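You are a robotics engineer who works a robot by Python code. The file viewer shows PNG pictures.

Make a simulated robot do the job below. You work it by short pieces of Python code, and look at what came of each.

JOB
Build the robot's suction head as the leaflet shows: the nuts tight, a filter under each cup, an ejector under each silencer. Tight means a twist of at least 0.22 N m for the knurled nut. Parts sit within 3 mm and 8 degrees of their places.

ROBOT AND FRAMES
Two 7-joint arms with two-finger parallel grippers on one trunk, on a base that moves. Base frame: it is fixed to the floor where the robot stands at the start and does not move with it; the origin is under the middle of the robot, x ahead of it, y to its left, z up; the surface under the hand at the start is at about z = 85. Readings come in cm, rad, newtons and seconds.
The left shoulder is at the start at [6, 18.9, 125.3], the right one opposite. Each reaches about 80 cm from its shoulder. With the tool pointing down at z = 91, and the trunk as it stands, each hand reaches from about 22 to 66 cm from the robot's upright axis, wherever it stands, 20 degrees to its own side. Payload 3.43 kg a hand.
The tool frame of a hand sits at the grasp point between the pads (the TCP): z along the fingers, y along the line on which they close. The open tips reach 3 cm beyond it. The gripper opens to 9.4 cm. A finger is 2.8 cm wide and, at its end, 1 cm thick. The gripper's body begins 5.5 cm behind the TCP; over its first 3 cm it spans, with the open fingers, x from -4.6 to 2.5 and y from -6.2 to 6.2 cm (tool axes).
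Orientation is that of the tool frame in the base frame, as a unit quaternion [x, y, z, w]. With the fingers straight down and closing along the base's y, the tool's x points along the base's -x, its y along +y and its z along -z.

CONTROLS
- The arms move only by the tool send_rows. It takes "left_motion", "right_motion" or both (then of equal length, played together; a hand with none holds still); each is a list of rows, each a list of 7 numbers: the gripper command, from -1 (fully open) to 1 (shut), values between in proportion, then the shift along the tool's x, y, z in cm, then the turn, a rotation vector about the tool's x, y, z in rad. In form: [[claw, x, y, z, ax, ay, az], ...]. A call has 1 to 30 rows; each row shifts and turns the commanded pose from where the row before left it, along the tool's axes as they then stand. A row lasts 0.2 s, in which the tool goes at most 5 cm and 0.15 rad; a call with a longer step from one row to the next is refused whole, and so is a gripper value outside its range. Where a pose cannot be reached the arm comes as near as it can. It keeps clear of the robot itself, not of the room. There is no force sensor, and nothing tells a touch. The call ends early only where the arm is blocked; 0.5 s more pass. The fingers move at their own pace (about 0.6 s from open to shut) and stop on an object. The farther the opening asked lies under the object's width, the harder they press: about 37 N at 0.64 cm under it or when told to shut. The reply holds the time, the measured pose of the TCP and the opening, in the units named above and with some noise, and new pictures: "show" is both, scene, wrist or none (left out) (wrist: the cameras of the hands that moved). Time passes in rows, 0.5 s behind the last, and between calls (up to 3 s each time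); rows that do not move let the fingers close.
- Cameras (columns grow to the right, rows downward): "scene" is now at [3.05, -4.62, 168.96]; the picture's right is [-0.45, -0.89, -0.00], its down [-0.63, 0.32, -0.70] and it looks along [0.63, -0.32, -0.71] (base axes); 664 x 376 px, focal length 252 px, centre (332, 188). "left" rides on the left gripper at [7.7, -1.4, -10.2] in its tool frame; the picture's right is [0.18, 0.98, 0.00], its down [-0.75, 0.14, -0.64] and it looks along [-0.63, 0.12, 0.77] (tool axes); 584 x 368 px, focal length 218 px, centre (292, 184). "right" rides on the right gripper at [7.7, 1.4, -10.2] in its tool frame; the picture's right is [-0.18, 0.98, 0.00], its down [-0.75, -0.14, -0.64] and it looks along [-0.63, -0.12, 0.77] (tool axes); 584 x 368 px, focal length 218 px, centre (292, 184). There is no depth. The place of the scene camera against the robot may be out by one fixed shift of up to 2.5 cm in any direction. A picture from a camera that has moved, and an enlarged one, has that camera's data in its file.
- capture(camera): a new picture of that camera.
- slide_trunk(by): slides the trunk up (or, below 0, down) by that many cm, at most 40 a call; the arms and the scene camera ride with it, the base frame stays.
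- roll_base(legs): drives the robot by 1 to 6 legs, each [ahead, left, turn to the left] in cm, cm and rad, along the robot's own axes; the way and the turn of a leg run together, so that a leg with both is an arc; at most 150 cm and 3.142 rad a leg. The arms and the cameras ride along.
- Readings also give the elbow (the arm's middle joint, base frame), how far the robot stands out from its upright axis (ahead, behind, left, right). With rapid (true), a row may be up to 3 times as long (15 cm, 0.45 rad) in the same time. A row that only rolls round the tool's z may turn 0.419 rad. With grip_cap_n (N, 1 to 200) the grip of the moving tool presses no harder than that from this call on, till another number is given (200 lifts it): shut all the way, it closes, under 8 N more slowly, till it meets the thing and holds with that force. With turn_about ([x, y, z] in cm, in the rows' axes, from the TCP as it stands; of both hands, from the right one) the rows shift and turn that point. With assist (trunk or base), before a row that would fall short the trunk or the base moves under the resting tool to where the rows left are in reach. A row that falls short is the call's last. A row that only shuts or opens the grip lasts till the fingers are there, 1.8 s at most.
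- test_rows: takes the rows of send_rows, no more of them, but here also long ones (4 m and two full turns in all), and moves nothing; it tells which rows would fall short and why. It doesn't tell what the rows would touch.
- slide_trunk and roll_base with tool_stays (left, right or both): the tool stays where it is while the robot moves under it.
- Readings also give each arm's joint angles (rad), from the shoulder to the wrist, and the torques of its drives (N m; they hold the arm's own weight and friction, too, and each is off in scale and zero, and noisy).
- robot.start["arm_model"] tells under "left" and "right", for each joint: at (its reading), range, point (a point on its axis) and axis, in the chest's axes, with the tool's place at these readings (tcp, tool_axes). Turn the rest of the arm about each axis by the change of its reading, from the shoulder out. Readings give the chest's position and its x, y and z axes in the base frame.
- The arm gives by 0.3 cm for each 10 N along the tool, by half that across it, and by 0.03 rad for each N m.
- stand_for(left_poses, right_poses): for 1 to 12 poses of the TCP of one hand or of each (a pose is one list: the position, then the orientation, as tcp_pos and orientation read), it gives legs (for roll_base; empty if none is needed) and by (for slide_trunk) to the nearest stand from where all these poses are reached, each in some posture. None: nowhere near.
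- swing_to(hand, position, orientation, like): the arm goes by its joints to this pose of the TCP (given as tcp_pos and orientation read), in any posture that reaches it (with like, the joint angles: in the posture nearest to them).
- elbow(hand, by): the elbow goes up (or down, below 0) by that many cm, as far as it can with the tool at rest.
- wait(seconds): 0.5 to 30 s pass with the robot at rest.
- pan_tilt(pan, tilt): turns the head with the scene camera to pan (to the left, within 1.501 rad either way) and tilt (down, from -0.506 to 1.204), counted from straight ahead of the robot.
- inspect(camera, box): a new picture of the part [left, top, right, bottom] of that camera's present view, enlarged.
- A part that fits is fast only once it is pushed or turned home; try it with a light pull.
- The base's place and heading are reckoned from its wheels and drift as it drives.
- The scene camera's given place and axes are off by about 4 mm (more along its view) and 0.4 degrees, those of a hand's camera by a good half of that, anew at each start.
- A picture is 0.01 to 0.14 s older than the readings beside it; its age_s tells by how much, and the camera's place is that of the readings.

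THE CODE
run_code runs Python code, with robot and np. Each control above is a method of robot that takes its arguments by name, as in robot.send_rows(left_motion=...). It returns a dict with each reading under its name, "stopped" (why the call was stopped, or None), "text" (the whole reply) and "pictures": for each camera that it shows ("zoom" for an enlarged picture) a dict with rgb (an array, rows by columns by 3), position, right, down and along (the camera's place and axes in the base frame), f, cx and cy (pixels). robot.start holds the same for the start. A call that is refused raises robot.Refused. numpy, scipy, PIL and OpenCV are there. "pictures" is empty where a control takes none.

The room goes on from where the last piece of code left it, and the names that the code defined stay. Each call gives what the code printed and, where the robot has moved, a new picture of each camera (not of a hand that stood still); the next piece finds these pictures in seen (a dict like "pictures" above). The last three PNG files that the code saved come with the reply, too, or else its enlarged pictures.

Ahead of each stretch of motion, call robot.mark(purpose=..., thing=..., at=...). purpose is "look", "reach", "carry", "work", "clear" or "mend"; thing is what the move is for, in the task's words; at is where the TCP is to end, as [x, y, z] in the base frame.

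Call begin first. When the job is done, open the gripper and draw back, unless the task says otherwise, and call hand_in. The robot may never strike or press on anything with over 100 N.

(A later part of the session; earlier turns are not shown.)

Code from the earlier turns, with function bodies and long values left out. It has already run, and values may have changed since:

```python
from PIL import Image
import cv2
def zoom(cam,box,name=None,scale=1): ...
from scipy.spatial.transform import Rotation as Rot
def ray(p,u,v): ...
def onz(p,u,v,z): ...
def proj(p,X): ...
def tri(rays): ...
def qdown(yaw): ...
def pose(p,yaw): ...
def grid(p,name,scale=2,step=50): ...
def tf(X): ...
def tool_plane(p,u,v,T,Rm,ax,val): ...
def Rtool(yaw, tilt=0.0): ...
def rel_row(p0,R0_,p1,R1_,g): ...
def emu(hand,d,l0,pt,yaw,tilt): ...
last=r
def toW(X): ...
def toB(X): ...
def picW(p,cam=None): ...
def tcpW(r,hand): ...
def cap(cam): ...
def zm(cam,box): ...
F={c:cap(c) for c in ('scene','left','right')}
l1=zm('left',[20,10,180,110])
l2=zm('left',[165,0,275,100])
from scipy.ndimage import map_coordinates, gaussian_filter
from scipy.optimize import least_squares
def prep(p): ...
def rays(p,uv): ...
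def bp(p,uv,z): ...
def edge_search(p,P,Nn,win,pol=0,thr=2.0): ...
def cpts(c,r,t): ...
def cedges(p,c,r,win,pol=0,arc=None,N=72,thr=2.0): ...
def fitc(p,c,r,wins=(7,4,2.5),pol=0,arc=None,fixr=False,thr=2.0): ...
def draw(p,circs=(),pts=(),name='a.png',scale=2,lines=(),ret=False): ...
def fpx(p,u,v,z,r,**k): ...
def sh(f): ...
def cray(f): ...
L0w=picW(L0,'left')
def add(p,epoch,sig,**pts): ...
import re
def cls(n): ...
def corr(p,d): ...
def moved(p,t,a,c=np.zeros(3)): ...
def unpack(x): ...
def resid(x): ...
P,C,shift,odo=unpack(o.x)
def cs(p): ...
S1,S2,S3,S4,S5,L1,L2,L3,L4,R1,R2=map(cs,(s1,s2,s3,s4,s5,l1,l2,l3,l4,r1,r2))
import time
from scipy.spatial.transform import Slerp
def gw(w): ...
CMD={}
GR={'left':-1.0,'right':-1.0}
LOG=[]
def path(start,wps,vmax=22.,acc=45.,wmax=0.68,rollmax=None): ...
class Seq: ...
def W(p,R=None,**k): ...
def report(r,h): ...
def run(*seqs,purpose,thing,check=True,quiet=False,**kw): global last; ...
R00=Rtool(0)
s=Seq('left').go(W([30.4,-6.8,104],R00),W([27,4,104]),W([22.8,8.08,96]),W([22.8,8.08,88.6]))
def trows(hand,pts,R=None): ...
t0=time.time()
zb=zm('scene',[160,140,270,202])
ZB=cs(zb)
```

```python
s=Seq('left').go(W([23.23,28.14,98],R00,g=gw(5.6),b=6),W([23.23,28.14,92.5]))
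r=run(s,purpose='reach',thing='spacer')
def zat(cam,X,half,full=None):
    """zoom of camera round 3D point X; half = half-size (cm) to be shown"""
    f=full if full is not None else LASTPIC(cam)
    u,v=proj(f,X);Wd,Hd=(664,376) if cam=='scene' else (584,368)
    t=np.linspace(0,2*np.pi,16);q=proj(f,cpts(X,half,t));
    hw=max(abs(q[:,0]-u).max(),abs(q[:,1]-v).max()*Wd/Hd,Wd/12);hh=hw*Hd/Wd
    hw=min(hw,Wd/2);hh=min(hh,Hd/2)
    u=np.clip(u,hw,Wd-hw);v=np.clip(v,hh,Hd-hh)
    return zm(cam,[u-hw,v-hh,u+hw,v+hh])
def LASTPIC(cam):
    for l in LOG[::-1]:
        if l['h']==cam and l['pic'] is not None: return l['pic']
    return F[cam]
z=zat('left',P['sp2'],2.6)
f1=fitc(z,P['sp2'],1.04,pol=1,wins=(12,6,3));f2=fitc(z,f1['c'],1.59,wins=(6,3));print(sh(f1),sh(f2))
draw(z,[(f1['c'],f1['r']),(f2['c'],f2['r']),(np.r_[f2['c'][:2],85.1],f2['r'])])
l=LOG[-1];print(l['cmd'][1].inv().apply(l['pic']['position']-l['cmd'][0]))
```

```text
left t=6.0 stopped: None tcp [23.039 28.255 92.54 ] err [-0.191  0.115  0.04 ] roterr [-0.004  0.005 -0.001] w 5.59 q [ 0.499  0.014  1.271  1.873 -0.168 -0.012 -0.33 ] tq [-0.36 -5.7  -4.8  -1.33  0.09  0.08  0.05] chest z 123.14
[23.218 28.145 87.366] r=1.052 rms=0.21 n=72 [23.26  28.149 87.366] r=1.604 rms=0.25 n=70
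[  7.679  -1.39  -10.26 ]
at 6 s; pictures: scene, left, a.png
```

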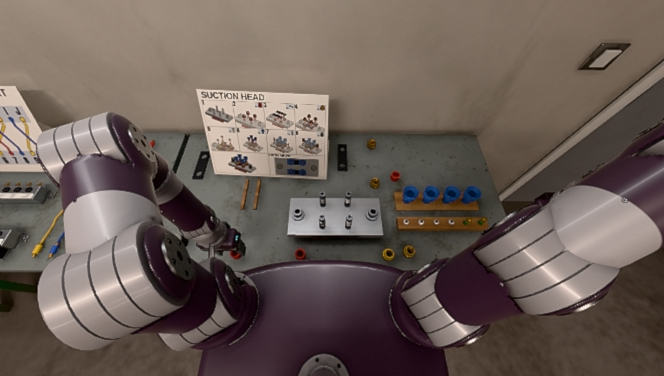

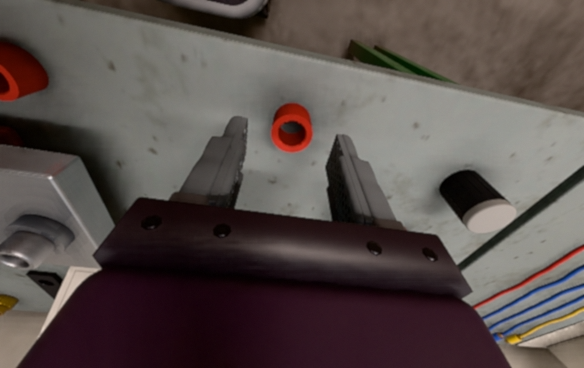

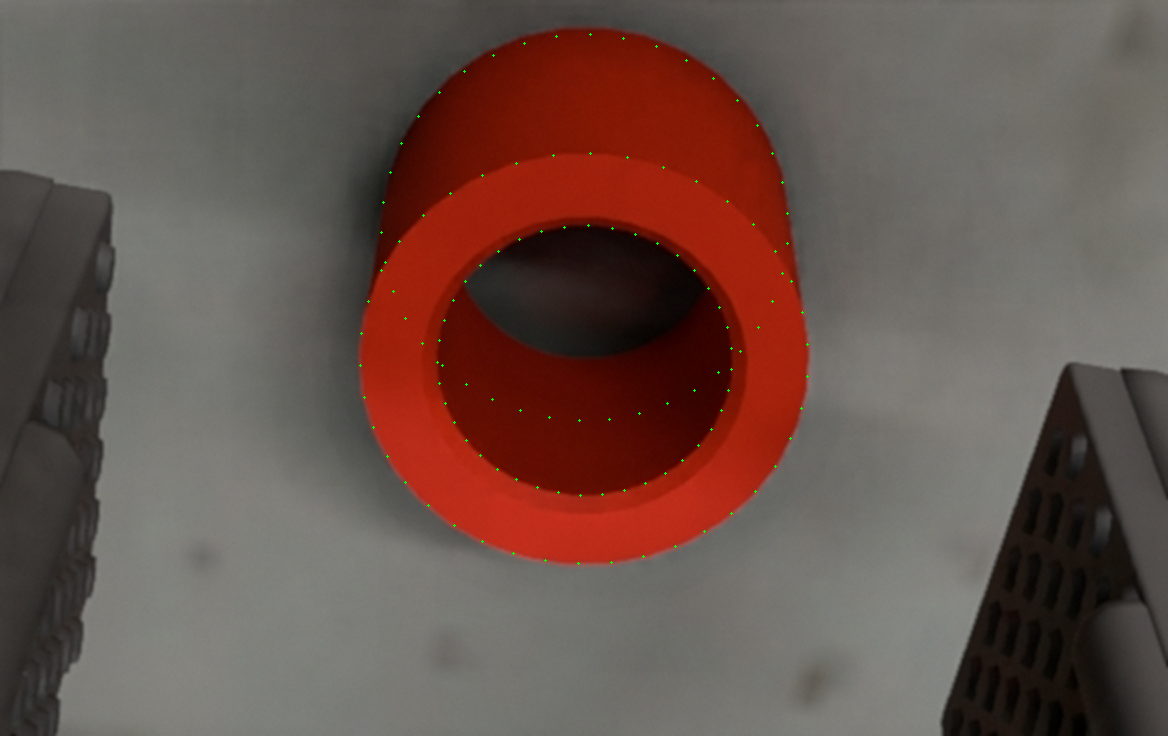

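```python
p_,R_=CMD['left'];Rm=R_.as_matrix()
for uv in [(55.5,97),(535,182),(471,362)]:
    print(uv,tool_plane(z,*uv,p_,Rm,2,3.0),tool_plane(z,*uv,p_,Rm,1,-2.8 if uv[0]<200 else 2.8))
for l in LOG:
    print(l['cmd'][1].inv().apply(np.stack([l['pic'][k] for k in('right','down','along')])),'\n',l['tcp'][1].inv().apply(np.stack([l['pic'][k] for k in('right','down','along')])))
print(tcpW(last,'right')[0],CMD['right'][0])
zf=zm('left',[200,100,380,213]);grid(zf,'a.png')
```

```text
(55.5, 97) [ 1.647 -3.123  3.   ] [ 2.771 -2.8    0.528]
(535, 182) [1.638 2.75  3.   ] [1.565 2.8   3.161]
(471, 362) [-1.126  2.73   3.   ] [-1.275  2.8    3.224]
[[ 0.183  0.983  0.002]
 [-0.756  0.142 -0.639]
 [-0.628  0.116  0.769]] 
 [[ 0.184  0.983 -0.001]
 [-0.753  0.14  -0.643]
 [-0.632  0.119  0.766]]
[ 23.805 -49.756 107.68 ] [ 23.87 -49.88 107.69]
at 6 s; pictures: a.png
```

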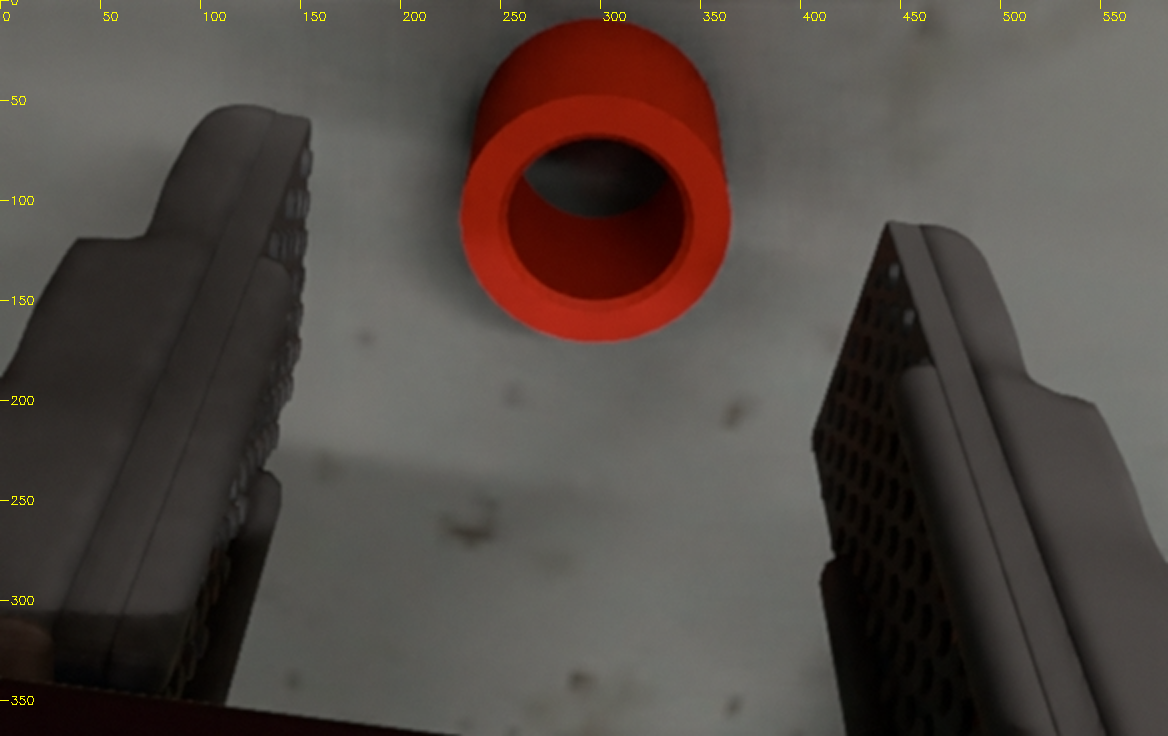

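```python
tp=np.array([23.26+0.25,28.15+0.19,88.55])
s=Seq('left').go(W(tp,v=10)).hold(1).hold(1,g=1)
r=run(s,purpose='reach',thing='spacer')
assert 2.8<r['left_grip_width']<3.5
zg=zat('left',np.r_[tp[:2],87.4],2.6)
s=Seq('left').go(W([24.5,28.3,99],b=6),W([30.6,17,103.6],b=7),W([30.62,1.28,103.3]))
r=run(s,purpose='carry',thing='spacer')
draw(zg,[],name='a.png')
```

```text
left t=8.4 stopped: None tcp [23.385 28.329 88.58 ] err [-0.125 -0.011  0.03 ] roterr [ 0.001  0.003 -0.001] w 3.07 q [ 0.499  0.033  1.539  1.571 -0.131  0.002 -0.367] tq [-0.15 -5.88 -4.6  -1.38 -0.05  0.09  0.11] chest z 123.78
left t=11.9 stopped: None tcp [ 30.548   1.401 103.32 ] err [-0.072  0.121  0.02 ] roterr [ 0.001  0.003 -0.001] w 3.07 q [-0.616  0.349  0.501  2.028  0.01   0.265  0.607] tq [-0.33 -8.48 -5.68 -2.73 -0.09  0.07  0.15] chest z 126.24
at 12 s; pictures: scene, left, a.png
```

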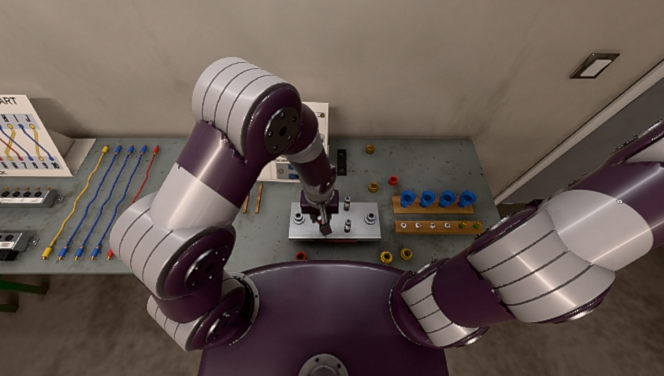

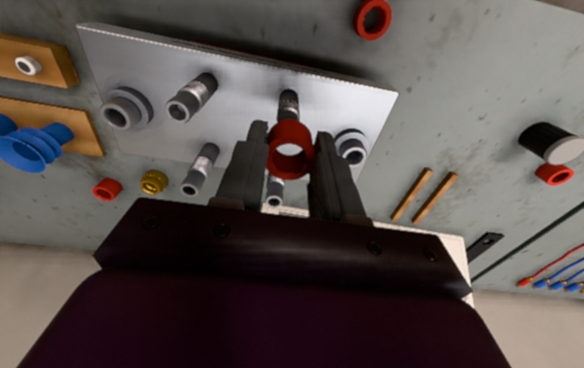

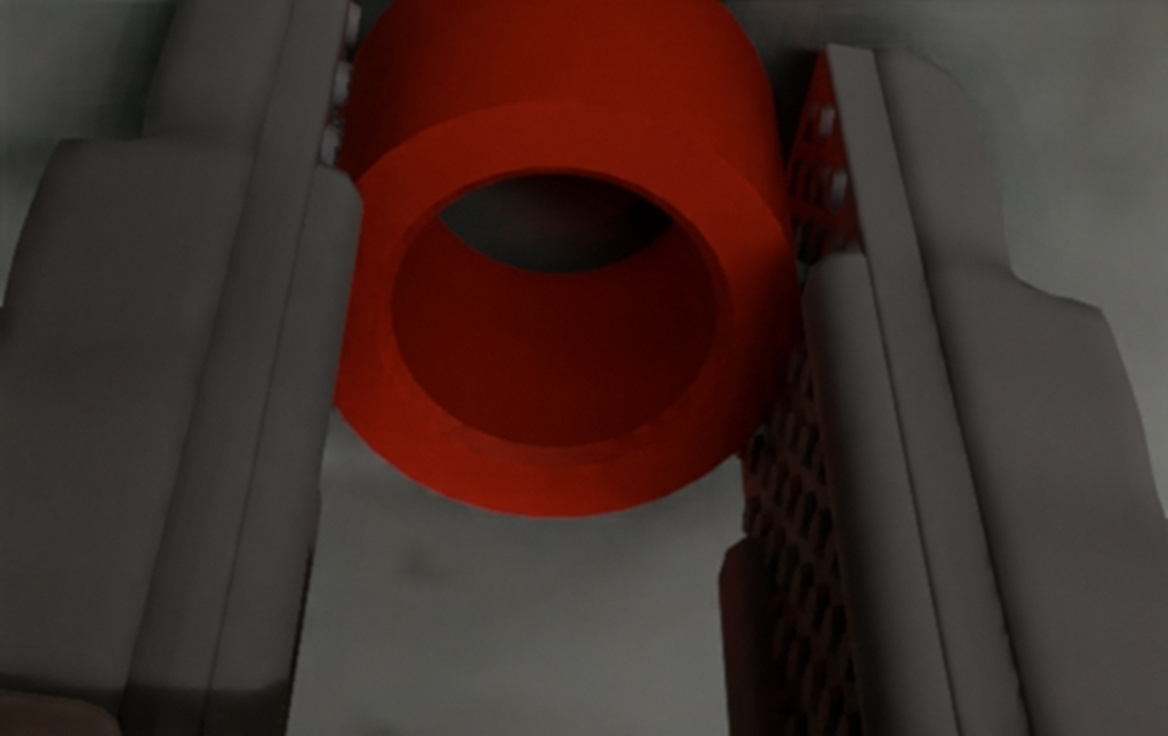

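```python
VIEWS=[]
def plate_obs(cam,which,full=None,fix=None,show=False):
    out=[];ims=[]
    for n in which:
        X=P[n];isst=n.startswith('st')
        zz=zat(cam,X,1.7 if isst else 2.0,full)
        if fix is not None: zz=fix(zz)
        ri,ro=(0.59,0.797) if isst else (0.955,1.251)
        # coarse search for the ring
        best=None;g=prep(zz).mean(-1);t=np.linspace(0,2*np.pi,48,endpoint=False)
        for dx in np.arange(-0.4,0.41,0.04):
            for dy in np.arange(-0.4,0.41,0.04):
                c=X+[dx,dy,0];a=proj(zz,cpts(c,ri+0.07,t));b=proj(zz,cpts(c,ri-0.07,t))
                sc=np.minimum(map_coordinates(g,[a[:,1]-.5,a[:,0]-.5],order=1,mode='nearest')-map_coordinates(g,[b[:,1]-.5,b[:,0]-.5],order=1,mode='nearest'),40).mean()
                if best is None or sc>best[0]: best=(sc,c)
        fi=fitc(zz,best[1],ri,pol=1,wins=(4,2.5,2));fo=fitc(zz,fi['c'],ro,pol=-1,wins=(3,2,2))
        print(n,'%.0f'%best[0],sh(fi),'|',sh(fo))
        out.append((n,zz,fi,fo));ims.append(draw(zz,pts=[fi['E'],fo['E']],scale=1,ret=True))
    if show: sheet(ims,show)
    return out
def sheet(ims,name,cols=3):
    h,w=ims[0].shape[:2];rows_=(len(ims)+cols-1)//cols;S=np.zeros((rows_*h,min(cols,len(ims))*w,3),np.uint8)
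    for i,im in enumerate(ims): S[(i//cols)*h:(i//cols+1)*h,(i%cols)*w:(i%cols+1)*w]=cv2.resize(im,(w,h))
    Image.fromarray(S).save(name)
ob=plate_obs('left',['stFR','stBR','stBL','poR','poL'],show='a.png')
VIEWS.append(dict(cam='left',log=len(LOG)-1,obs=ob))
p_,R_=CMD['left'];zh=zat('left',p_+R_.apply([0.25,-0.19,2.0]),2.6)
c0=p_+R_.apply([0.25,-0.19,1.18])
fo=fitc(zh,c0,1.6,wins=(10,5,3),arc=(-1.2,1.2),fixr=True);fi=fitc(zh,c0+[0,0,-0.1],1.045,wins=(10,5,3),pol=1);print(sh(fo),sh(fi))
draw(zh,[(fo['c'],1.6),(fo['c']-[0,0,2.3],1.6)],pts=[fi['E']],name='b.png')
```

```text
stFR 40 [30.341 -6.932 98.315] r=0.608 rms=0.16 n=72 | [30.337 -6.928 98.315] r=0.794 rms=0.27 n=52
stBR 40 [37.909 -6.939 98.315] r=0.598 rms=0.18 n=72 | [37.903 -6.938 98.315] r=0.795 rms=0.21 n=72
stBL 40 [37.932  1.029 98.315] r=0.597 rms=0.13 n=72 | [37.922  1.026 98.315] r=0.797 rms=0.26 n=45
poR 38 [ 34.108 -14.716  93.872] r=0.935 rms=0.45 n=54 | [ 34.134 -14.729  93.872] r=1.247 rms=0.19 n=56
poL 31 [34.192  8.849 93.872] r=0.963 rms=0.13 n=59 | [34.184  8.841 93.872] r=1.251 rms=0.21 n=55
[ 30.377   1.194 102.12 ] r=1.600 rms=0.25 n=62 [ 30.372   1.194 102.02 ] r=1.070 rms=0.20 n=53
at 12 s; pictures: a.png, b.png
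```

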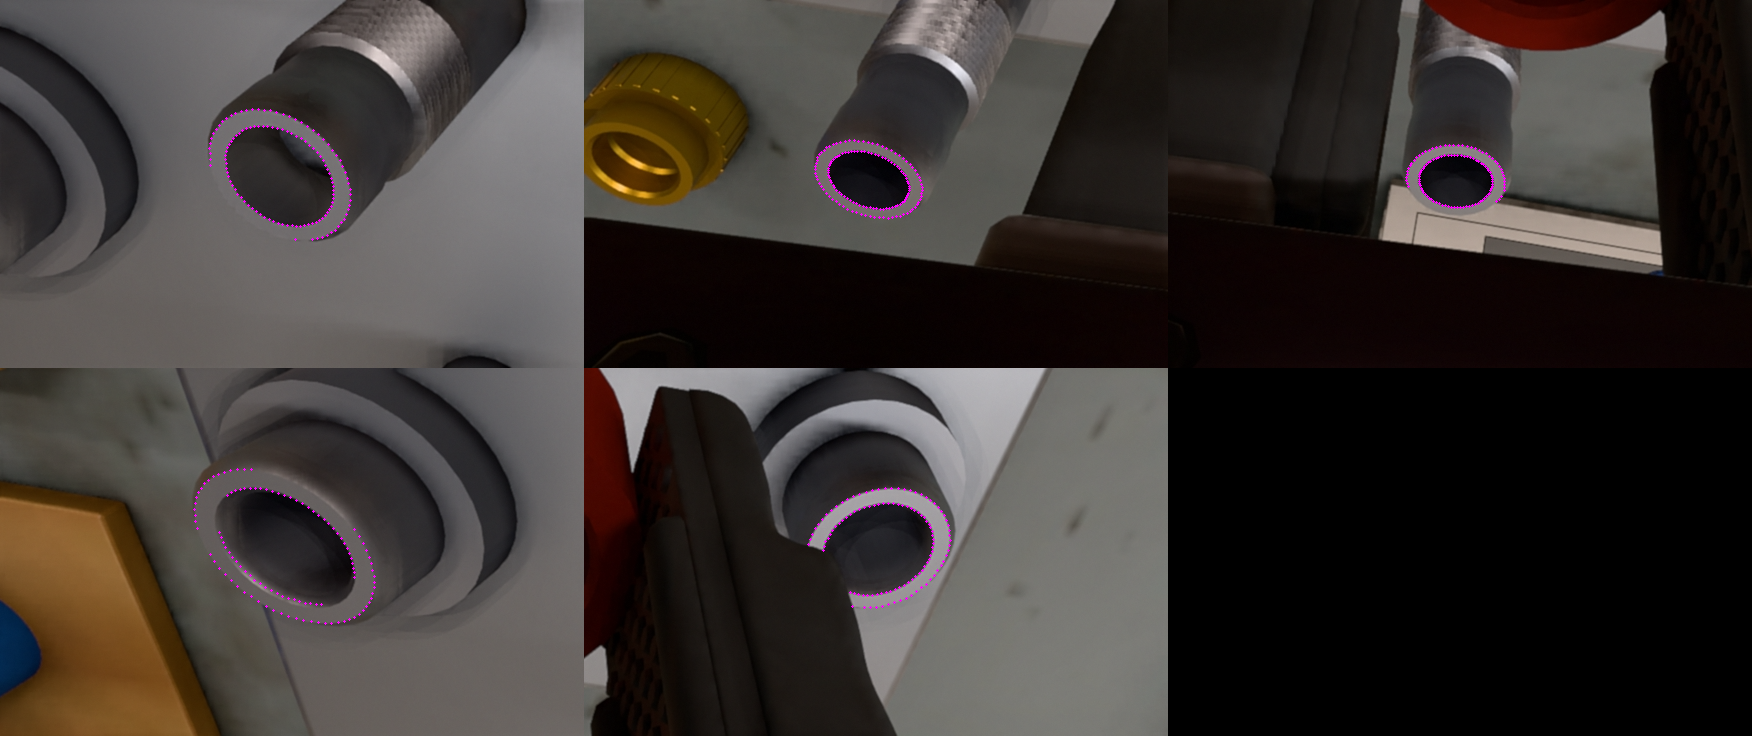

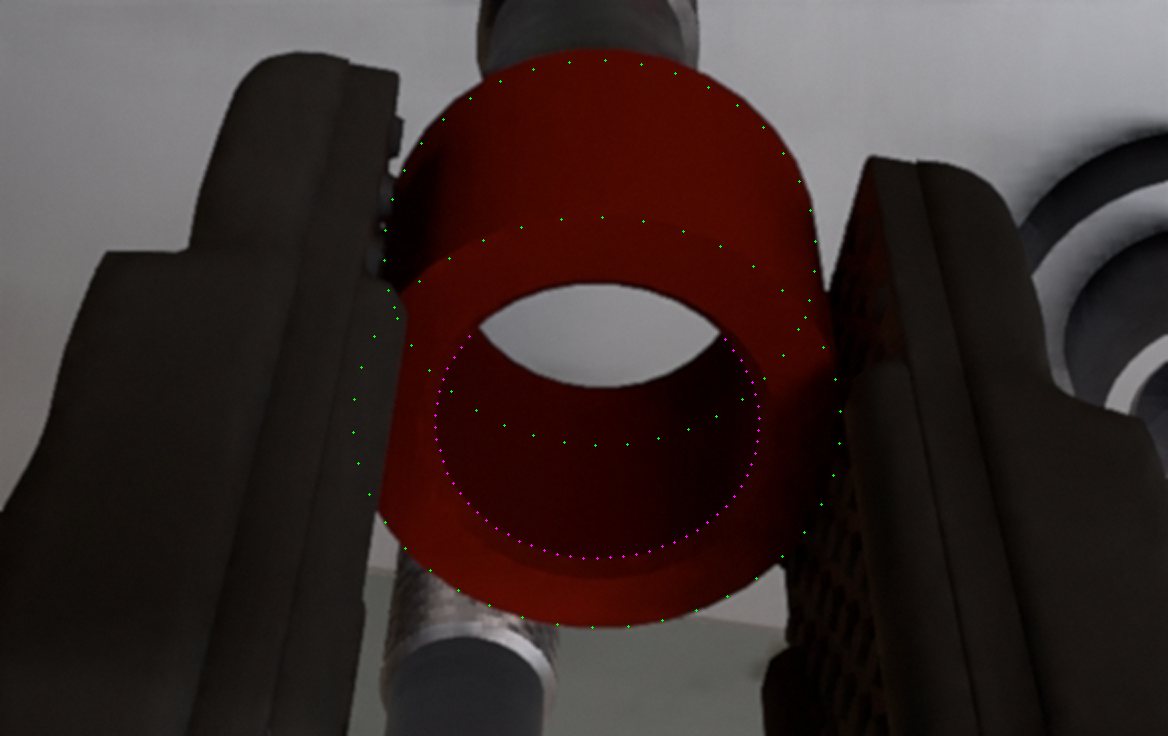

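```python
def frame(ax):
    ax=np.asarray(ax,float);ax=ax/np.linalg.norm(ax);a=np.cross([0,1,0],ax);a/=np.linalg.norm(a);return np.stack([a,np.cross(ax,a),ax],1)
def local(p,c,Rm):
    q={k:v for k,v in p.items()};prep(p);q['g']=p['g'];q['position']=Rm.T@(p['position']-c)
    for k in('right','down','along'):q[k]=Rm.T@p[k]
    return q
def fitsolid(ps,c,model,wins=(10,5,3,2),tilt=False,zsig=None,ax=(0,0,1),tsig=0.03,thr=1.5,free=None):
    """model: list of (dz,r,pol,arc) ; arc = None or (a0,a1) relative to the direction towards the camera (0 = near side). returns centre (at dz=0)"""
    if isinstance(ps,dict): ps=[ps]
    c0=np.array(c,float);R0_=frame(ax);model=[list(m) for m in model];free=free or []
    x=np.r_[np.zeros(5),[model[i][j] for i,j in free]];x00=x.copy()
    def st(x):
        md=[list(m) for m in model]
        for k,(i,j) in enumerate(free): md[i][j]=x[5+k]
        return c0+x[:3],R0_@Rot.from_rotvec([x[3],x[4],0]).as_matrix(),md
    for win in wins:
        c,Rm,md=st(x);EE=[]
        for ip,p in enumerate(ps):
            q=local(p,c,Rm);a=np.arctan2(q['position'][1],q['position'][0])
            for i,(dz,r,pol,arc) in enumerate(md):
                EE.append((ip,i,cedges(q,[0,0,dz],r,win,pol,None if arc is None else (a+arc[0],a+arc[1]),N=60 if arc is None else max(12,int(abs(arc[1]-arc[0])*12)),thr=thr)))
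        def f(x,pri=True):
            c,Rm,md=st(x);out=[];Q=[local(p,c,Rm) for p in ps]
            for ip,i,E in EE:
                q=Q[ip]
                out.append((np.linalg.norm(bp(q,E,md[i][0])[:,:2],axis=1)-md[i][1])*q['f']/np.linalg.norm(q['position']) if len(E) else np.zeros(0))
            if not pri: return out
            return np.concatenate(out+[x[3:5]/(tsig if tilt else 1e-5)*0.5,[x[2]/(zsig or 5)*0.5],(x[5:]-x00[5:])*0.5])
        nres=len(f(x))-3-len(free)
        def loss(zz):
            rho=np.stack([np.log1p(zz),1/(1+zz),-1/(1+zz)**2]);rho[0,nres:]=zz[nres:];rho[1,nres:]=1;rho[2,nres:]=0;return rho
        o=least_squares(f,x,loss=loss,f_scale=max(0.5,win/5),x_scale=np.r_[1,1,1,.1,.1,np.ones(len(free))]);x=o.x
    c,Rm,md=st(x);res=f(x,False)
    return dict(c=c,Rm=Rm,model=md,ps=ps,E=[(ip,E[abs(r)<1.2]) for (ip,i,E),r in zip(EE,res)],stat=' '.join('%d/%d:%.2f'%((abs(r)<1.2).sum(),len(r),np.sqrt((r[abs(r)<1.2]**2).mean()) if (abs(r)<1.2).any() else 9) for r in res))
def dsolid(f,name=None,ip=0,scale=2):
    p=f['ps'][ip];q=local(p,f['c'],f['Rm'])
    return draw(q,[([0,0,m[0]],m[1]) for m in f['model']],pts=[E for i,E in f['E'] if i==ip],name=name,ret=name is None,scale=scale)
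def ssh(f): return '%s axis %s %s'%(f['c'],f['Rm'][:,2],f['stat'])
PI=np.pi
SP=[(2.4,1.6,0,None),(2.3,1.05,0,None),(0,1.6,0,(-1.2,1.2)),(0.1,1.05,0,(PI-0.8,PI+0.8))]
f=fitsolid(z,[23.26,28.15,85.0],SP,free=[(0,0),(1,0),(1,1),(3,0)]);print(ssh(f),f['model']);dsolid(f,'a.png')
SP=[tuple(m) for m in f['model']];SP[3]=(SP[3][0],SP[1][1],0,SP[3][3])
f=fitsolid(zh,[30.37,1.19,99.75],SP);print(ssh(f));dsolid(f,'b.png')
f2=fitsolid(zh,[30.37,1.19,99.75],SP,tilt=True);print(ssh(f2))
```

```text
[23.238 28.148 85.034] axis [ 0. -0.  1.] 59/59:0.26 60/60:0.19 28/28:0.29 19/19:0.32 [[np.float64(2.3742009578308405), 1.6, 0, None], [np.float64(2.2884844315656356), np.float64(1.0555291383175969), 0, None], [0, 1.6, 0, (-1.2, 1.2)], [np.float64(0.10237422581252577), 1.05, 0, (2.3415926535897933, 3.941592653589793)]]
[30.29   1.182 99.858] axis [-0. -0.  1.] 42/46:0.46 59/60:0.59 28/28:0.41 19/19:0.52
[30.293  1.187 99.861] axis [-0.005 -0.003  1.   ] 42/46:0.56 60/60:0.41 28/28:0.33 19/19:0.22
at 12 s; pictures: a.png, b.png
```

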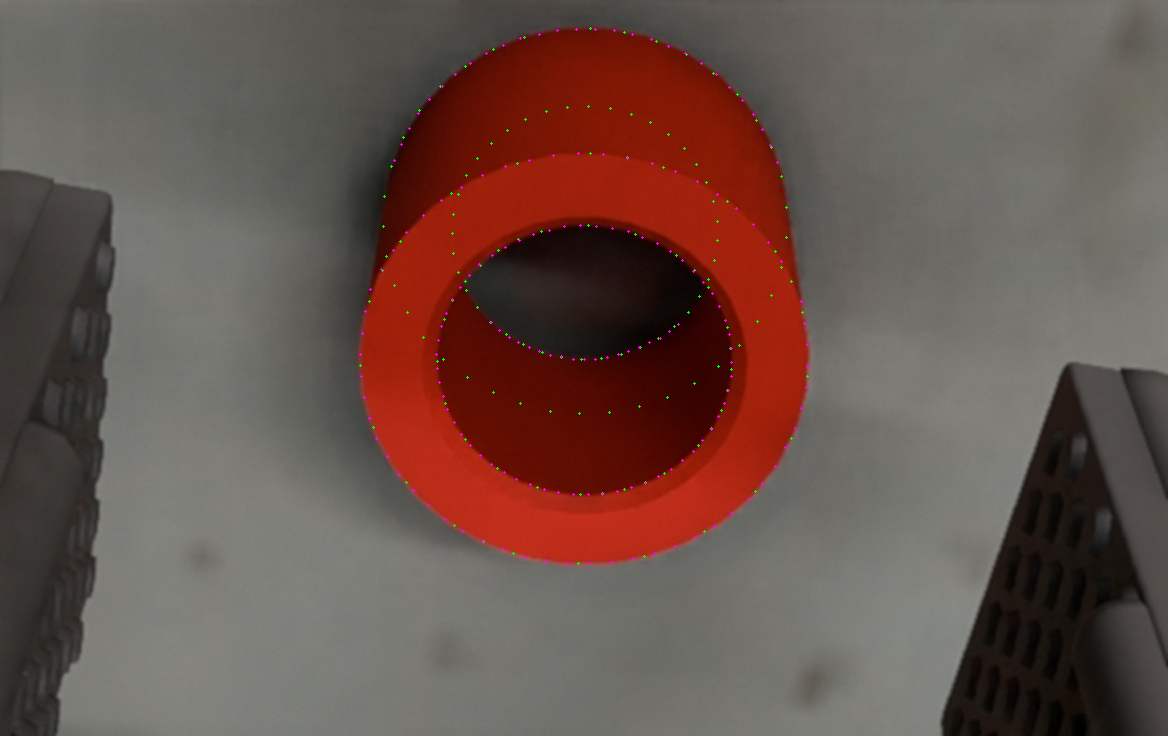

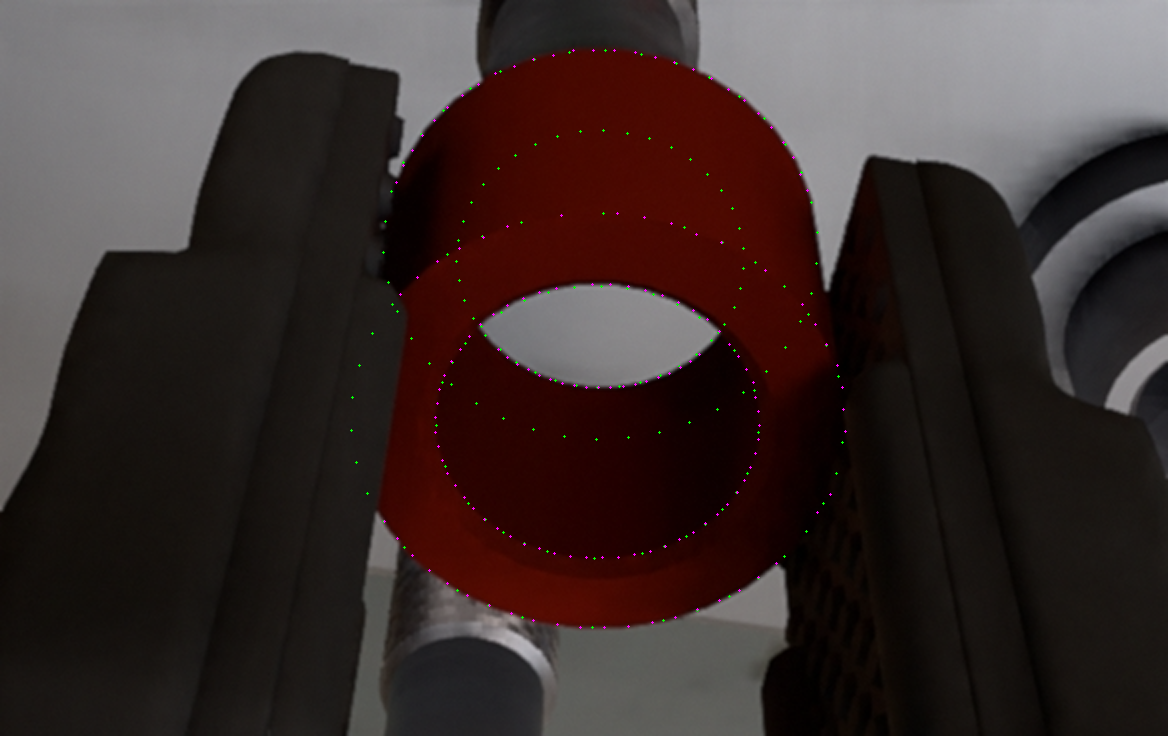

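```python
PM=dict(dx=3.8,dy=4.0,pd=11.8,pz=-4.43,ri=0.595,ro=0.8,pri=0.957,pro=1.252)
def plate_pts(x,pm=None):
    pm=pm or PM
    loc=dict(stBL=(pm['dx'],pm['dy'],0),stBR=(pm['dx'],-pm['dy'],0),stFL=(-pm['dx'],pm['dy'],0),stFR=(-pm['dx'],-pm['dy'],0),poL=(0,pm['pd'],pm['pz']),poR=(0,-pm['pd'],pm['pz']))
    Rm=Rot.from_rotvec([x[4],x[5],x[3]]).as_matrix() if len(x)>4 else Rot.from_euler('z',x[3]).as_matrix()
    return {n:x[:3]+Rm@np.array(v) for n,v in loc.items()}
PLX=np.array([34.15,-2.93,98.28,0.0,0,0])
def plate_res(ob,x,pm):
    pts=plate_pts(x,pm);out=[]
    for n,zz,fi,fo in ob:
        X=pts[n];sc=zz['f']/np.linalg.norm(X-zz['position'])
        for ff,rr in ((fi,pm['ri'] if n[0]=='s' else pm['pri']),(fo,pm['ro'] if n[0]=='s' else pm['pro'])):
            if ff is None or ff['n']<25 or abs(ff['r']-rr)>0.04: continue
            out.append((np.linalg.norm(bp(zz,ff['E'],X[2])[:,:2]-X[:2],axis=1)-rr)*sc)
    return np.concatenate(out)
def plate_fit(ob,tsig=0.003,zsig=0.1,ysig=0.004):
    f=lambda x:np.r_[plate_res(ob,x,PM)/3,(x[2]-PLX[2])/zsig*0.25,(x[3]-PLX[3])/ysig*0.25,x[4:6]/tsig*0.25]
    o=least_squares(f,PLX,loss='soft_l1',f_scale=0.3)
    print('plate',o.x[:3],o.x[3:]*1000,'mrad rms %.2f'%np.sqrt((plate_res(ob,o.x,PM)**2).mean()))
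    return plate_pts(o.x),o.x
def mkobs(p,ns):
    return [(n,p,fitc(p,P[n],0.59 if n[0]=='s' else .955,pol=1,wins=(6,3,2)),fitc(p,fitc(p,P[n],0.59 if n[0]=='s' else .955,pol=1,wins=(6,3,2))['c'],0.797 if n[0]=='s' else 1.25,pol=-1,wins=(3,2))) for n in ns]
obS=mkobs(S1,['stBL','stBR','stFL','stFR','poL','poR']);obL=mkobs(l1,['stBL','stBR'])+mkobs(l2,['poL'])
keys=['dx','pd','pz','ri','ro','pri','pro']
def fj(x):
    pm=dict(PM);pm.update(zip(keys,x[:7]));out=[]
    for i,o_ in enumerate((ob,obS,obL)):
        xx=x[7+6*i:13+6*i];out+=[plate_res(o_,xx,pm)/3,xx[4:6]/0.004*0.25,[(xx[2]-98.3)/0.5*0.25]]
    return np.concatenate(out)
o=least_squares(fj,np.r_[[PM[k] for k in keys],PLX,PLX,PLX],loss='soft_l1',f_scale=0.3)
print(dict(zip(keys,o.x[:7].round(3))));print(o.x[7:].reshape(-1,6));print(np.sqrt((o.fun**2).mean())*3)
PM.update(zip(keys,o.x[:7]))
pts,x=plate_fit(ob);print(pts['stFL'],f['c'])
```

```text
{'dx': np.float64(3.802), 'pd': np.float64(11.8), 'pz': np.float64(-4.41), 'ri': np.float64(0.601), 'ro': np.float64(0.799), 'pri': np.float64(0.954), 'pro': np.float64(1.251)}
[[34.174 -2.962 98.263 -0.002  0.002  0.002]
 [34.328 -2.871 97.953 -0.003 -0.003  0.003]
 [34.119 -3.015 98.189 -0.003  0.001  0.001]]
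0.37397358570923656
plate [34.174 -2.962 98.263] [-1.554  1.696  1.738] mrad rms 0.52
[30.378  1.044 98.276] [30.29   1.182 99.858]
at 12 s; pictures: none, as the robot has not moved
```

```python
PM.update(dx=3.8,pd=11.8,pz=-4.4,ri=0.6,ro=0.8,pri=0.953,pro=1.25);PLX=np.array([34.17,-2.96,98.26,-0.002,0,0])
p_,R_=CMD['left'];d=pts['stFL']-f['c']
s=Seq('left').go(W(p_+[d[0],d[1],-0.7],b=0.3,v=6),W(p_+[d[0],d[1],-2.6],v=5,b=0.2),W(p_+[d[0],d[1],-8.98],v=9))
r=run(s,purpose='carry',thing='spacer')
p_,R_=CMD['left'];zh=zat('left',p_+R_.apply([0.25,-0.19,2.0]),3.0)
f=fitsolid(zh,p_+R_.apply([0.33,-0.1,3.44]),[SP[0],SP[2]]);print(ssh(f));dsolid(f,'b.png')
```

```text
left t=13.8 stopped: None tcp [30.595  1.27  94.37 ] err [-0.113  0.127  0.05 ] roterr [ 0.001  0.003 -0.001] w 3.07 q [-0.62   0.571  0.614  1.878  0.031  0.08   0.588] tq [-0.09 -9.42 -4.75 -0.95 -0.06  0.05  0.15] chest z 125.52
[30.221  1.124 90.892] axis [ 0. -0.  1.] 36/39:0.40 28/28:0.44
at 14 s; pictures: scene, left, b.png
```

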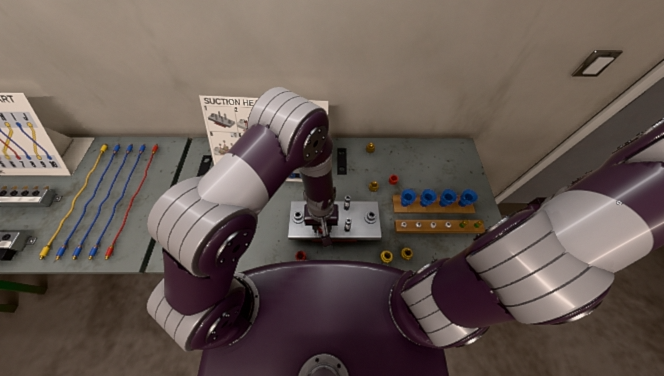

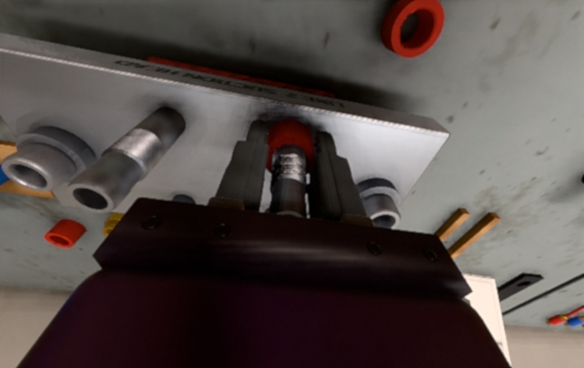

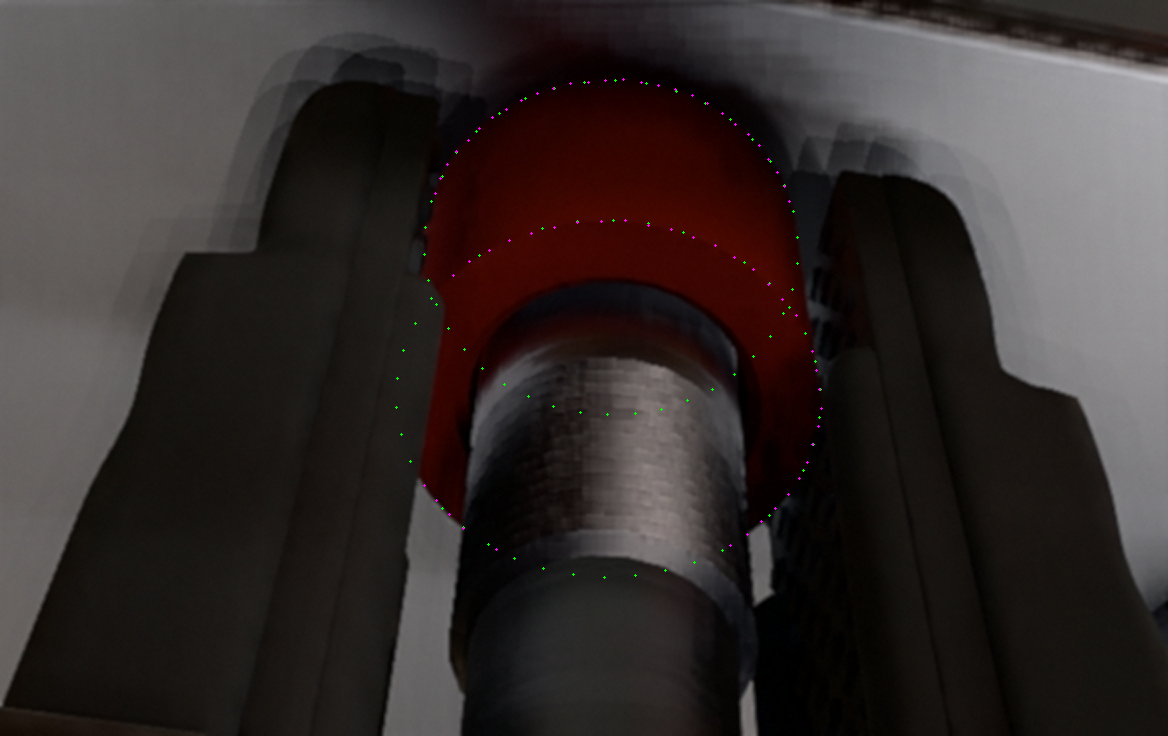

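```python
for l in LOG: print(l['cmd'][1].inv().apply(l['pic']['position']-l['cmd'][0]),l['tcp'][1].inv().apply(l['pic']['position']-l['tcp'][0]),l['cmd'][1].inv().apply(l['pic']['along']),l['cmd'][1].inv().apply(l['pic']['right']))
ob=plate_obs('left',['stFR'],show='a.png')
run(Seq('left').hold(1,g=gw(5.6)),purpose='clear',thing='spacer',quiet=True)
p_,R_=CMD['left'];tp=np.array([35.55+0.25,43.58+0.17,88.5])
s=Seq('left').go(W([p_[0],p_[1],103.5],b=2.2),W([35,36,100],b=8),W(np.r_[tp[:2],97],b=4),W(np.r_[tp[:2],91.5],v=14))
r=run(s,purpose='reach',thing='spacer')
z=zat('left',P['sp1']-[0,0,1],2.8);f=fitsolid(z,np.r_[P['sp1'][:2],85.05],SP,wins=(16,10,5,3,2));print(ssh(f));dsolid(f,'b.png')
```

```text
[  7.679  -1.39  -10.26 ] [  7.538  -1.549 -10.177] [-0.628  0.116  0.769] [0.183 0.983 0.002]
[  7.728  -1.444 -10.22 ] [  7.629  -1.424 -10.172] [-0.629  0.116  0.769] [0.186 0.983 0.004]
[  7.711  -1.316 -10.23 ] [  7.665  -1.429 -10.192] [-0.628  0.119  0.769] [ 0.185  0.983 -0.   ]
[  7.866  -1.223 -10.25 ] [  7.779  -1.342 -10.182] [-0.628  0.117  0.769] [0.185 0.983 0.001]
stFR 40 [30.187 -6.799 98.315] r=0.604 rms=0.23 n=72 | [30.185 -6.796 98.315] r=0.787 rms=0.31 n=44
left t=18.6 stopped: None tcp [35.58 43.98 91.6 ] err [-0.22  0.23  0.1 ] roterr [0.001 0.003 0.001] w 5.66 q [ 0.702  0.81   0.506  1.543  0.     0.284 -0.7  ] tq [ -0.13 -11.28  -6.02  -2.85  -0.06  -0.05   0.14] chest z 125.5
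[35.468 43.71  84.909] axis [0. 0. 1.] 59/59:0.25 60/60:0.17 28/28:0.20 19/19:0.40
at 19 s; pictures: scene, left, a.png, b.png
```

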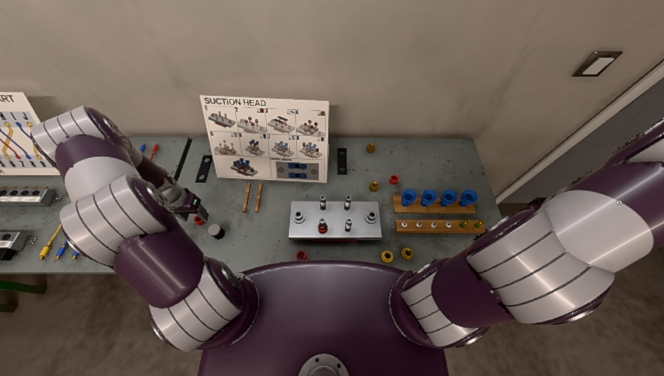

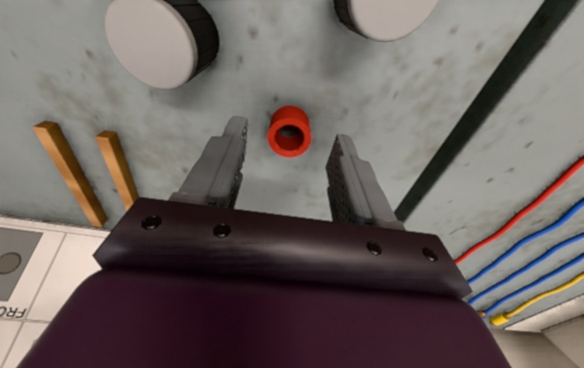

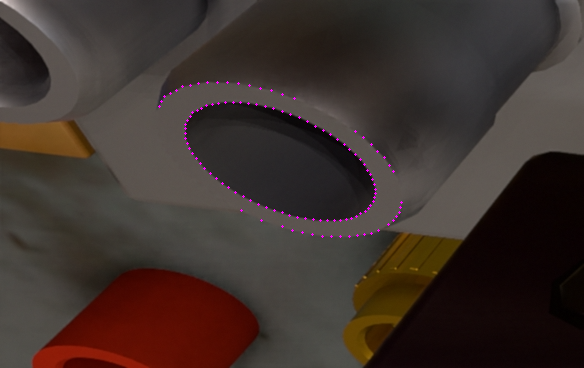

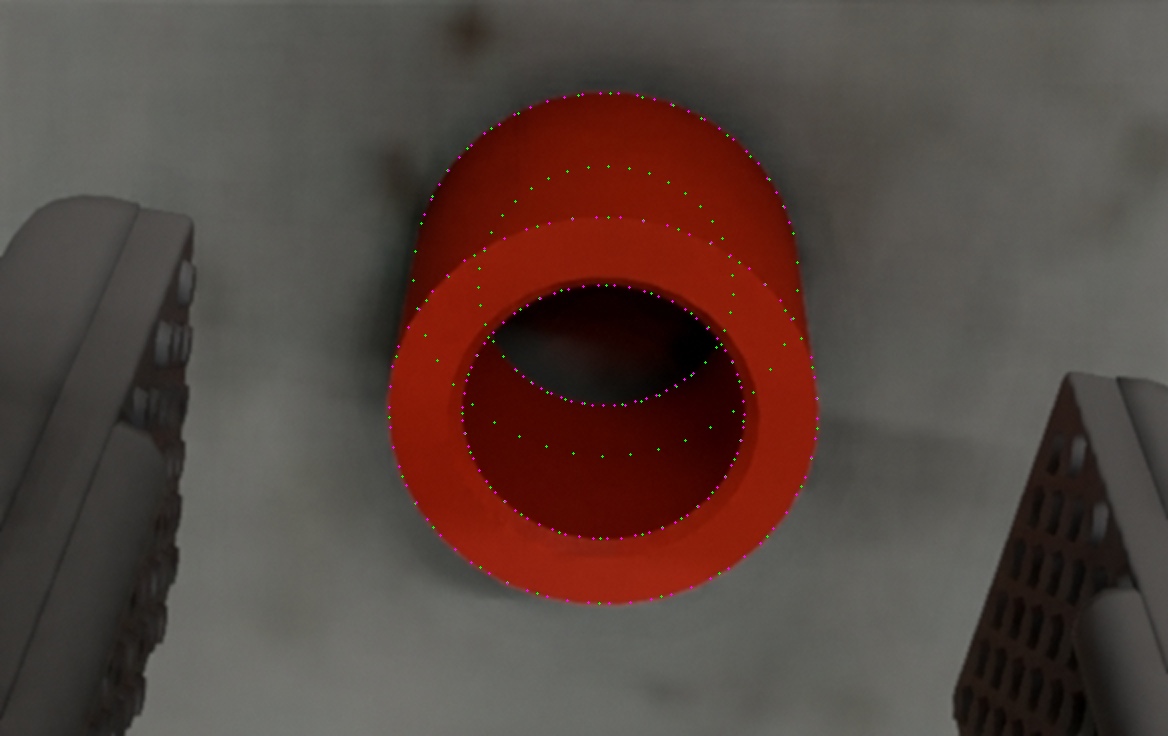

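```python
def camR(p): return Rot.from_matrix(np.stack([p['right'],p['down'],p['along']],1))
LL=[l for l in LOG if l['h']=='left']
MT={'left':dict(R=Rot.concatenate([l['tcp'][1].inv()*camR(l['pic']) for l in LL]+[tcpW(robot.start,'left')[1].inv()*camR(L0w)]).mean(),p=np.array([7.45,-1.21,-10.2]))}
def fold(h,ls):
    e=np.mean([l['tcp'][0]-l['cmd'][0] for l in ls],0);er=np.mean([(l['tcp'][1]*l['cmd'][1].inv()).as_rotvec() for l in ls],0)
    print('fold',e,er);CMD[h]=(CMD[h][0]+e,Rot.from_rotvec(er)*CMD[h][1])
fold('left',LL)
def own(p,pose=None):
    h=p['cam']
    if h not in MT: return p
    T,R=pose or CMD[h];q=dict(p);q['position']=T+R.apply(MT[h]['p']);q['right'],q['down'],q['along']=(R*MT[h]['R']).as_matrix().T;q['pose']=(T,R)
    return q
def zm(cam,box): return own(picW(robot.inspect(camera=cam,box=[float(b) for b in box])['pictures']['zoom'],cam))
def LASTPIC(cam):
    if cam=='scene': return cap('scene')
    return own(F[cam])
z=own(z);p_,R_=CMD['left']
for uv in [(96.5,108),(535,186.5),(477,349)]: print(tool_plane(z,*uv,p_,R_.as_matrix(),2,3.0))
f=fitsolid(z,np.r_[P['sp1'][:2],85.05],SP,wins=(16,10,5,3,2));print(ssh(f))
```

```text
fold [-0.143  0.121  0.055] [ 0.001  0.003 -0.   ]
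[ 1.402 -2.946  3.   ]
[1.393 2.947 3.   ]
[-1.35   2.934  3.   ]
[35.643 43.543 84.547] axis [0. 0. 1.] 19/24:0.74 21/26:0.70 5/6:0.42 5/9:0.69
at 19 s; pictures: none, as the robot has not moved
```

```python
def gradimg(p):
    if 'gr' not in p:
        g=gaussian_filter(prep(p),(1.5,1.5,0));gy,gx=np.gradient(g,axis=(0,1));p['gr']=(gx,gy)
    return p['gr']
def coarse(p,c,model,rng=0.6,step=0.04,zr=(0,),ax=(0,0,1),cap_=2.0):
    gx,gy=gradimg(p);H,Wd=gx.shape[:2];Rm=frame(ax);c=np.array(c,float)
    o=Rm.T@(p['position']-c);a=np.arctan2(o[1],o[0]);X=[];X2=[]
    for dz,r,pol,arc in model:
        t=np.linspace(0,2*PI,40,endpoint=False) if arc is None else np.linspace(a+arc[0],a+arc[1],max(8,int(abs(arc[1]-arc[0])*6)))
        X.append(cpts([0,0,dz],r,t)@Rm.T);X2.append(cpts([0,0,dz],r,t+0.01)@Rm.T)
    X=np.concatenate(X);X2=np.concatenate(X2);T=proj(p,c+X2)-proj(p,c+X);T/=np.linalg.norm(T,axis=1)[:,None]
    g=np.arange(-rng,rng+1e-6,step);D=np.array([(i,j,k) for i in g for j in g for k in zr])
    Q=proj(p,c+D[:,None,:]+X[None]);u=np.round(Q[...,0]-.5).astype(int);v=np.round(Q[...,1]-.5).astype(int);ins=(u>=0)&(u<Wd)&(v>=0)&(v<H);u=np.clip(u,0,Wd-1);v=np.clip(v,0,H-1)
    m=np.sqrt(((gx[v,u]*T[None,:,1,None]-gy[v,u]*T[None,:,0,None])**2).mean(-1))*ins
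    sc=np.tanh(m/cap_).mean(1);return c+D[sc.argmax()],sc.max()
def find(p,c,model,rng=0.6,zr=(0,),wins=(6,4,2.5,2),**k):
    c1,sc=coarse(p,c,model,rng,zr=zr,ax=k.get('ax',(0,0,1)));f=fitsolid(p,c1,model,wins=wins,**k);f['stat']+=' sc%.2f'%sc;return f
f=find(z,np.r_[P['sp1'][:2],85.05],SP);print(ssh(f))
```

```text
[35.816 43.885 85.033] axis [0. 0. 1.] 59/59:0.25 60/60:0.20 28/28:0.23 19/19:0.48 sc0.98
at 19 s; pictures: none, as the robot has not moved
```

```python
P0={k:v.copy() for k,v in P.items()}
PLX=np.array([34.35,-2.75,98.26,-0.002,0,0]);P.update(plate_pts(PLX))
def grip(h,tp,thing,w0,w1,R=None,v=10,g=1,**kw):
    s=Seq(h).go(W(tp,R,v=v)).hold(1).hold(1,g=g)
    r=run(s,purpose='reach',thing=thing,**kw);assert w0<r[h+'_grip_width']<w1,r[h+'_grip_width'];return r
def inhand(h,model,off,half=2.8,zc=1.2,name='b.png',**k):
    p_,R_=CMD[h];c=p_+R_.apply(off);ax=k.get('ax',(0,0,1));zh=zat(h,c+np.array(ax)*zc,half)
    f=find(zh,c,model,**k);print('held',ssh(f),'tool',R_.inv().apply(f['c']-p_));dsolid(f,name);return f
grip('left',[f['c'][0],f['c'][1],88.5],'spacer',2.8,3.5,R=R00)
p_,R_=CMD['left']
s=Seq('left').go(W([p_[0],p_[1],97],b=5),W([38,20,103.5],b=8),W(np.r_[P['stBL'][:2],103.2]))
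r=run(s,purpose='carry',thing='spacer')
ob=plate_obs('left',['stFR','stBR','stFL','poR','poL'],show='a.png');pts,x=plate_fit(ob)
f=inhand('left',SP,[0,0,3.46]);print(pts['stBL']-f['c'])
```

```text
left t=20.5 stopped: None tcp [35.772 43.802 88.36 ] err [-0.044 -0.083 -0.14 ] roterr [-0.002 -0.001  0.003] w 3.04 q [ 0.698  0.906  0.513  1.473  0.014  0.251 -0.71 ] tq [  0.03 -11.09  -6.02  -2.81  -0.01   0.02   0.1 ] chest z 125.5
left t=24.3 stopped: None tcp [ 38.097   1.348 103.42 ] err [-0.061  0.106  0.22 ] roterr [-0.002 -0.001  0.003] w 3.04 q [-0.497  0.449  0.469  1.773  0.003  0.447  0.497] tq [ 0.16 -9.67 -6.19 -3.92 -0.06 -0.05  0.14] chest z 125.44
stFR -0 [30.422 -6.422 98.26 ] r=0.590 rms=9.00 n=0 | [30.422 -6.422 98.26 ] r=0.797 rms=9.00 n=0
stBR 40 [38.075 -6.789 98.26 ] r=0.604 rms=0.18 n=72 | [38.073 -6.789 98.26 ] r=0.793 rms=0.19 n=72
stFL 19 [30.529  1.185 98.26 ] r=0.607 rms=0.09 n=39 | [30.53   1.191 98.26 ] r=0.803 rms=0.13 n=38
poR 32 [ 34.264 -14.527  93.86 ] r=0.939 rms=0.35 n=56 | [ 34.26  -14.549  93.86 ] r=1.247 rms=0.32 n=41
poL 40 [34.329  8.974 93.86 ] r=0.963 rms=0.10 n=72 | [34.327  8.968 93.86 ] r=1.250 rms=0.15 n=72
plate [34.327 -2.82  98.195] [-2.427  2.363  4.6  ] mrad rms 0.49
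held [38.078  1.226 99.882] axis [-0. -0.  1.] 42/44:0.64 60/60:0.47 28/28:0.34 19/19:0.30 sc0.85 tool [ 0.08  -0.016  3.318]
[ 0.059 -0.056 -1.695]
at 24 s; pictures: scene, left, a.png, b.png
```

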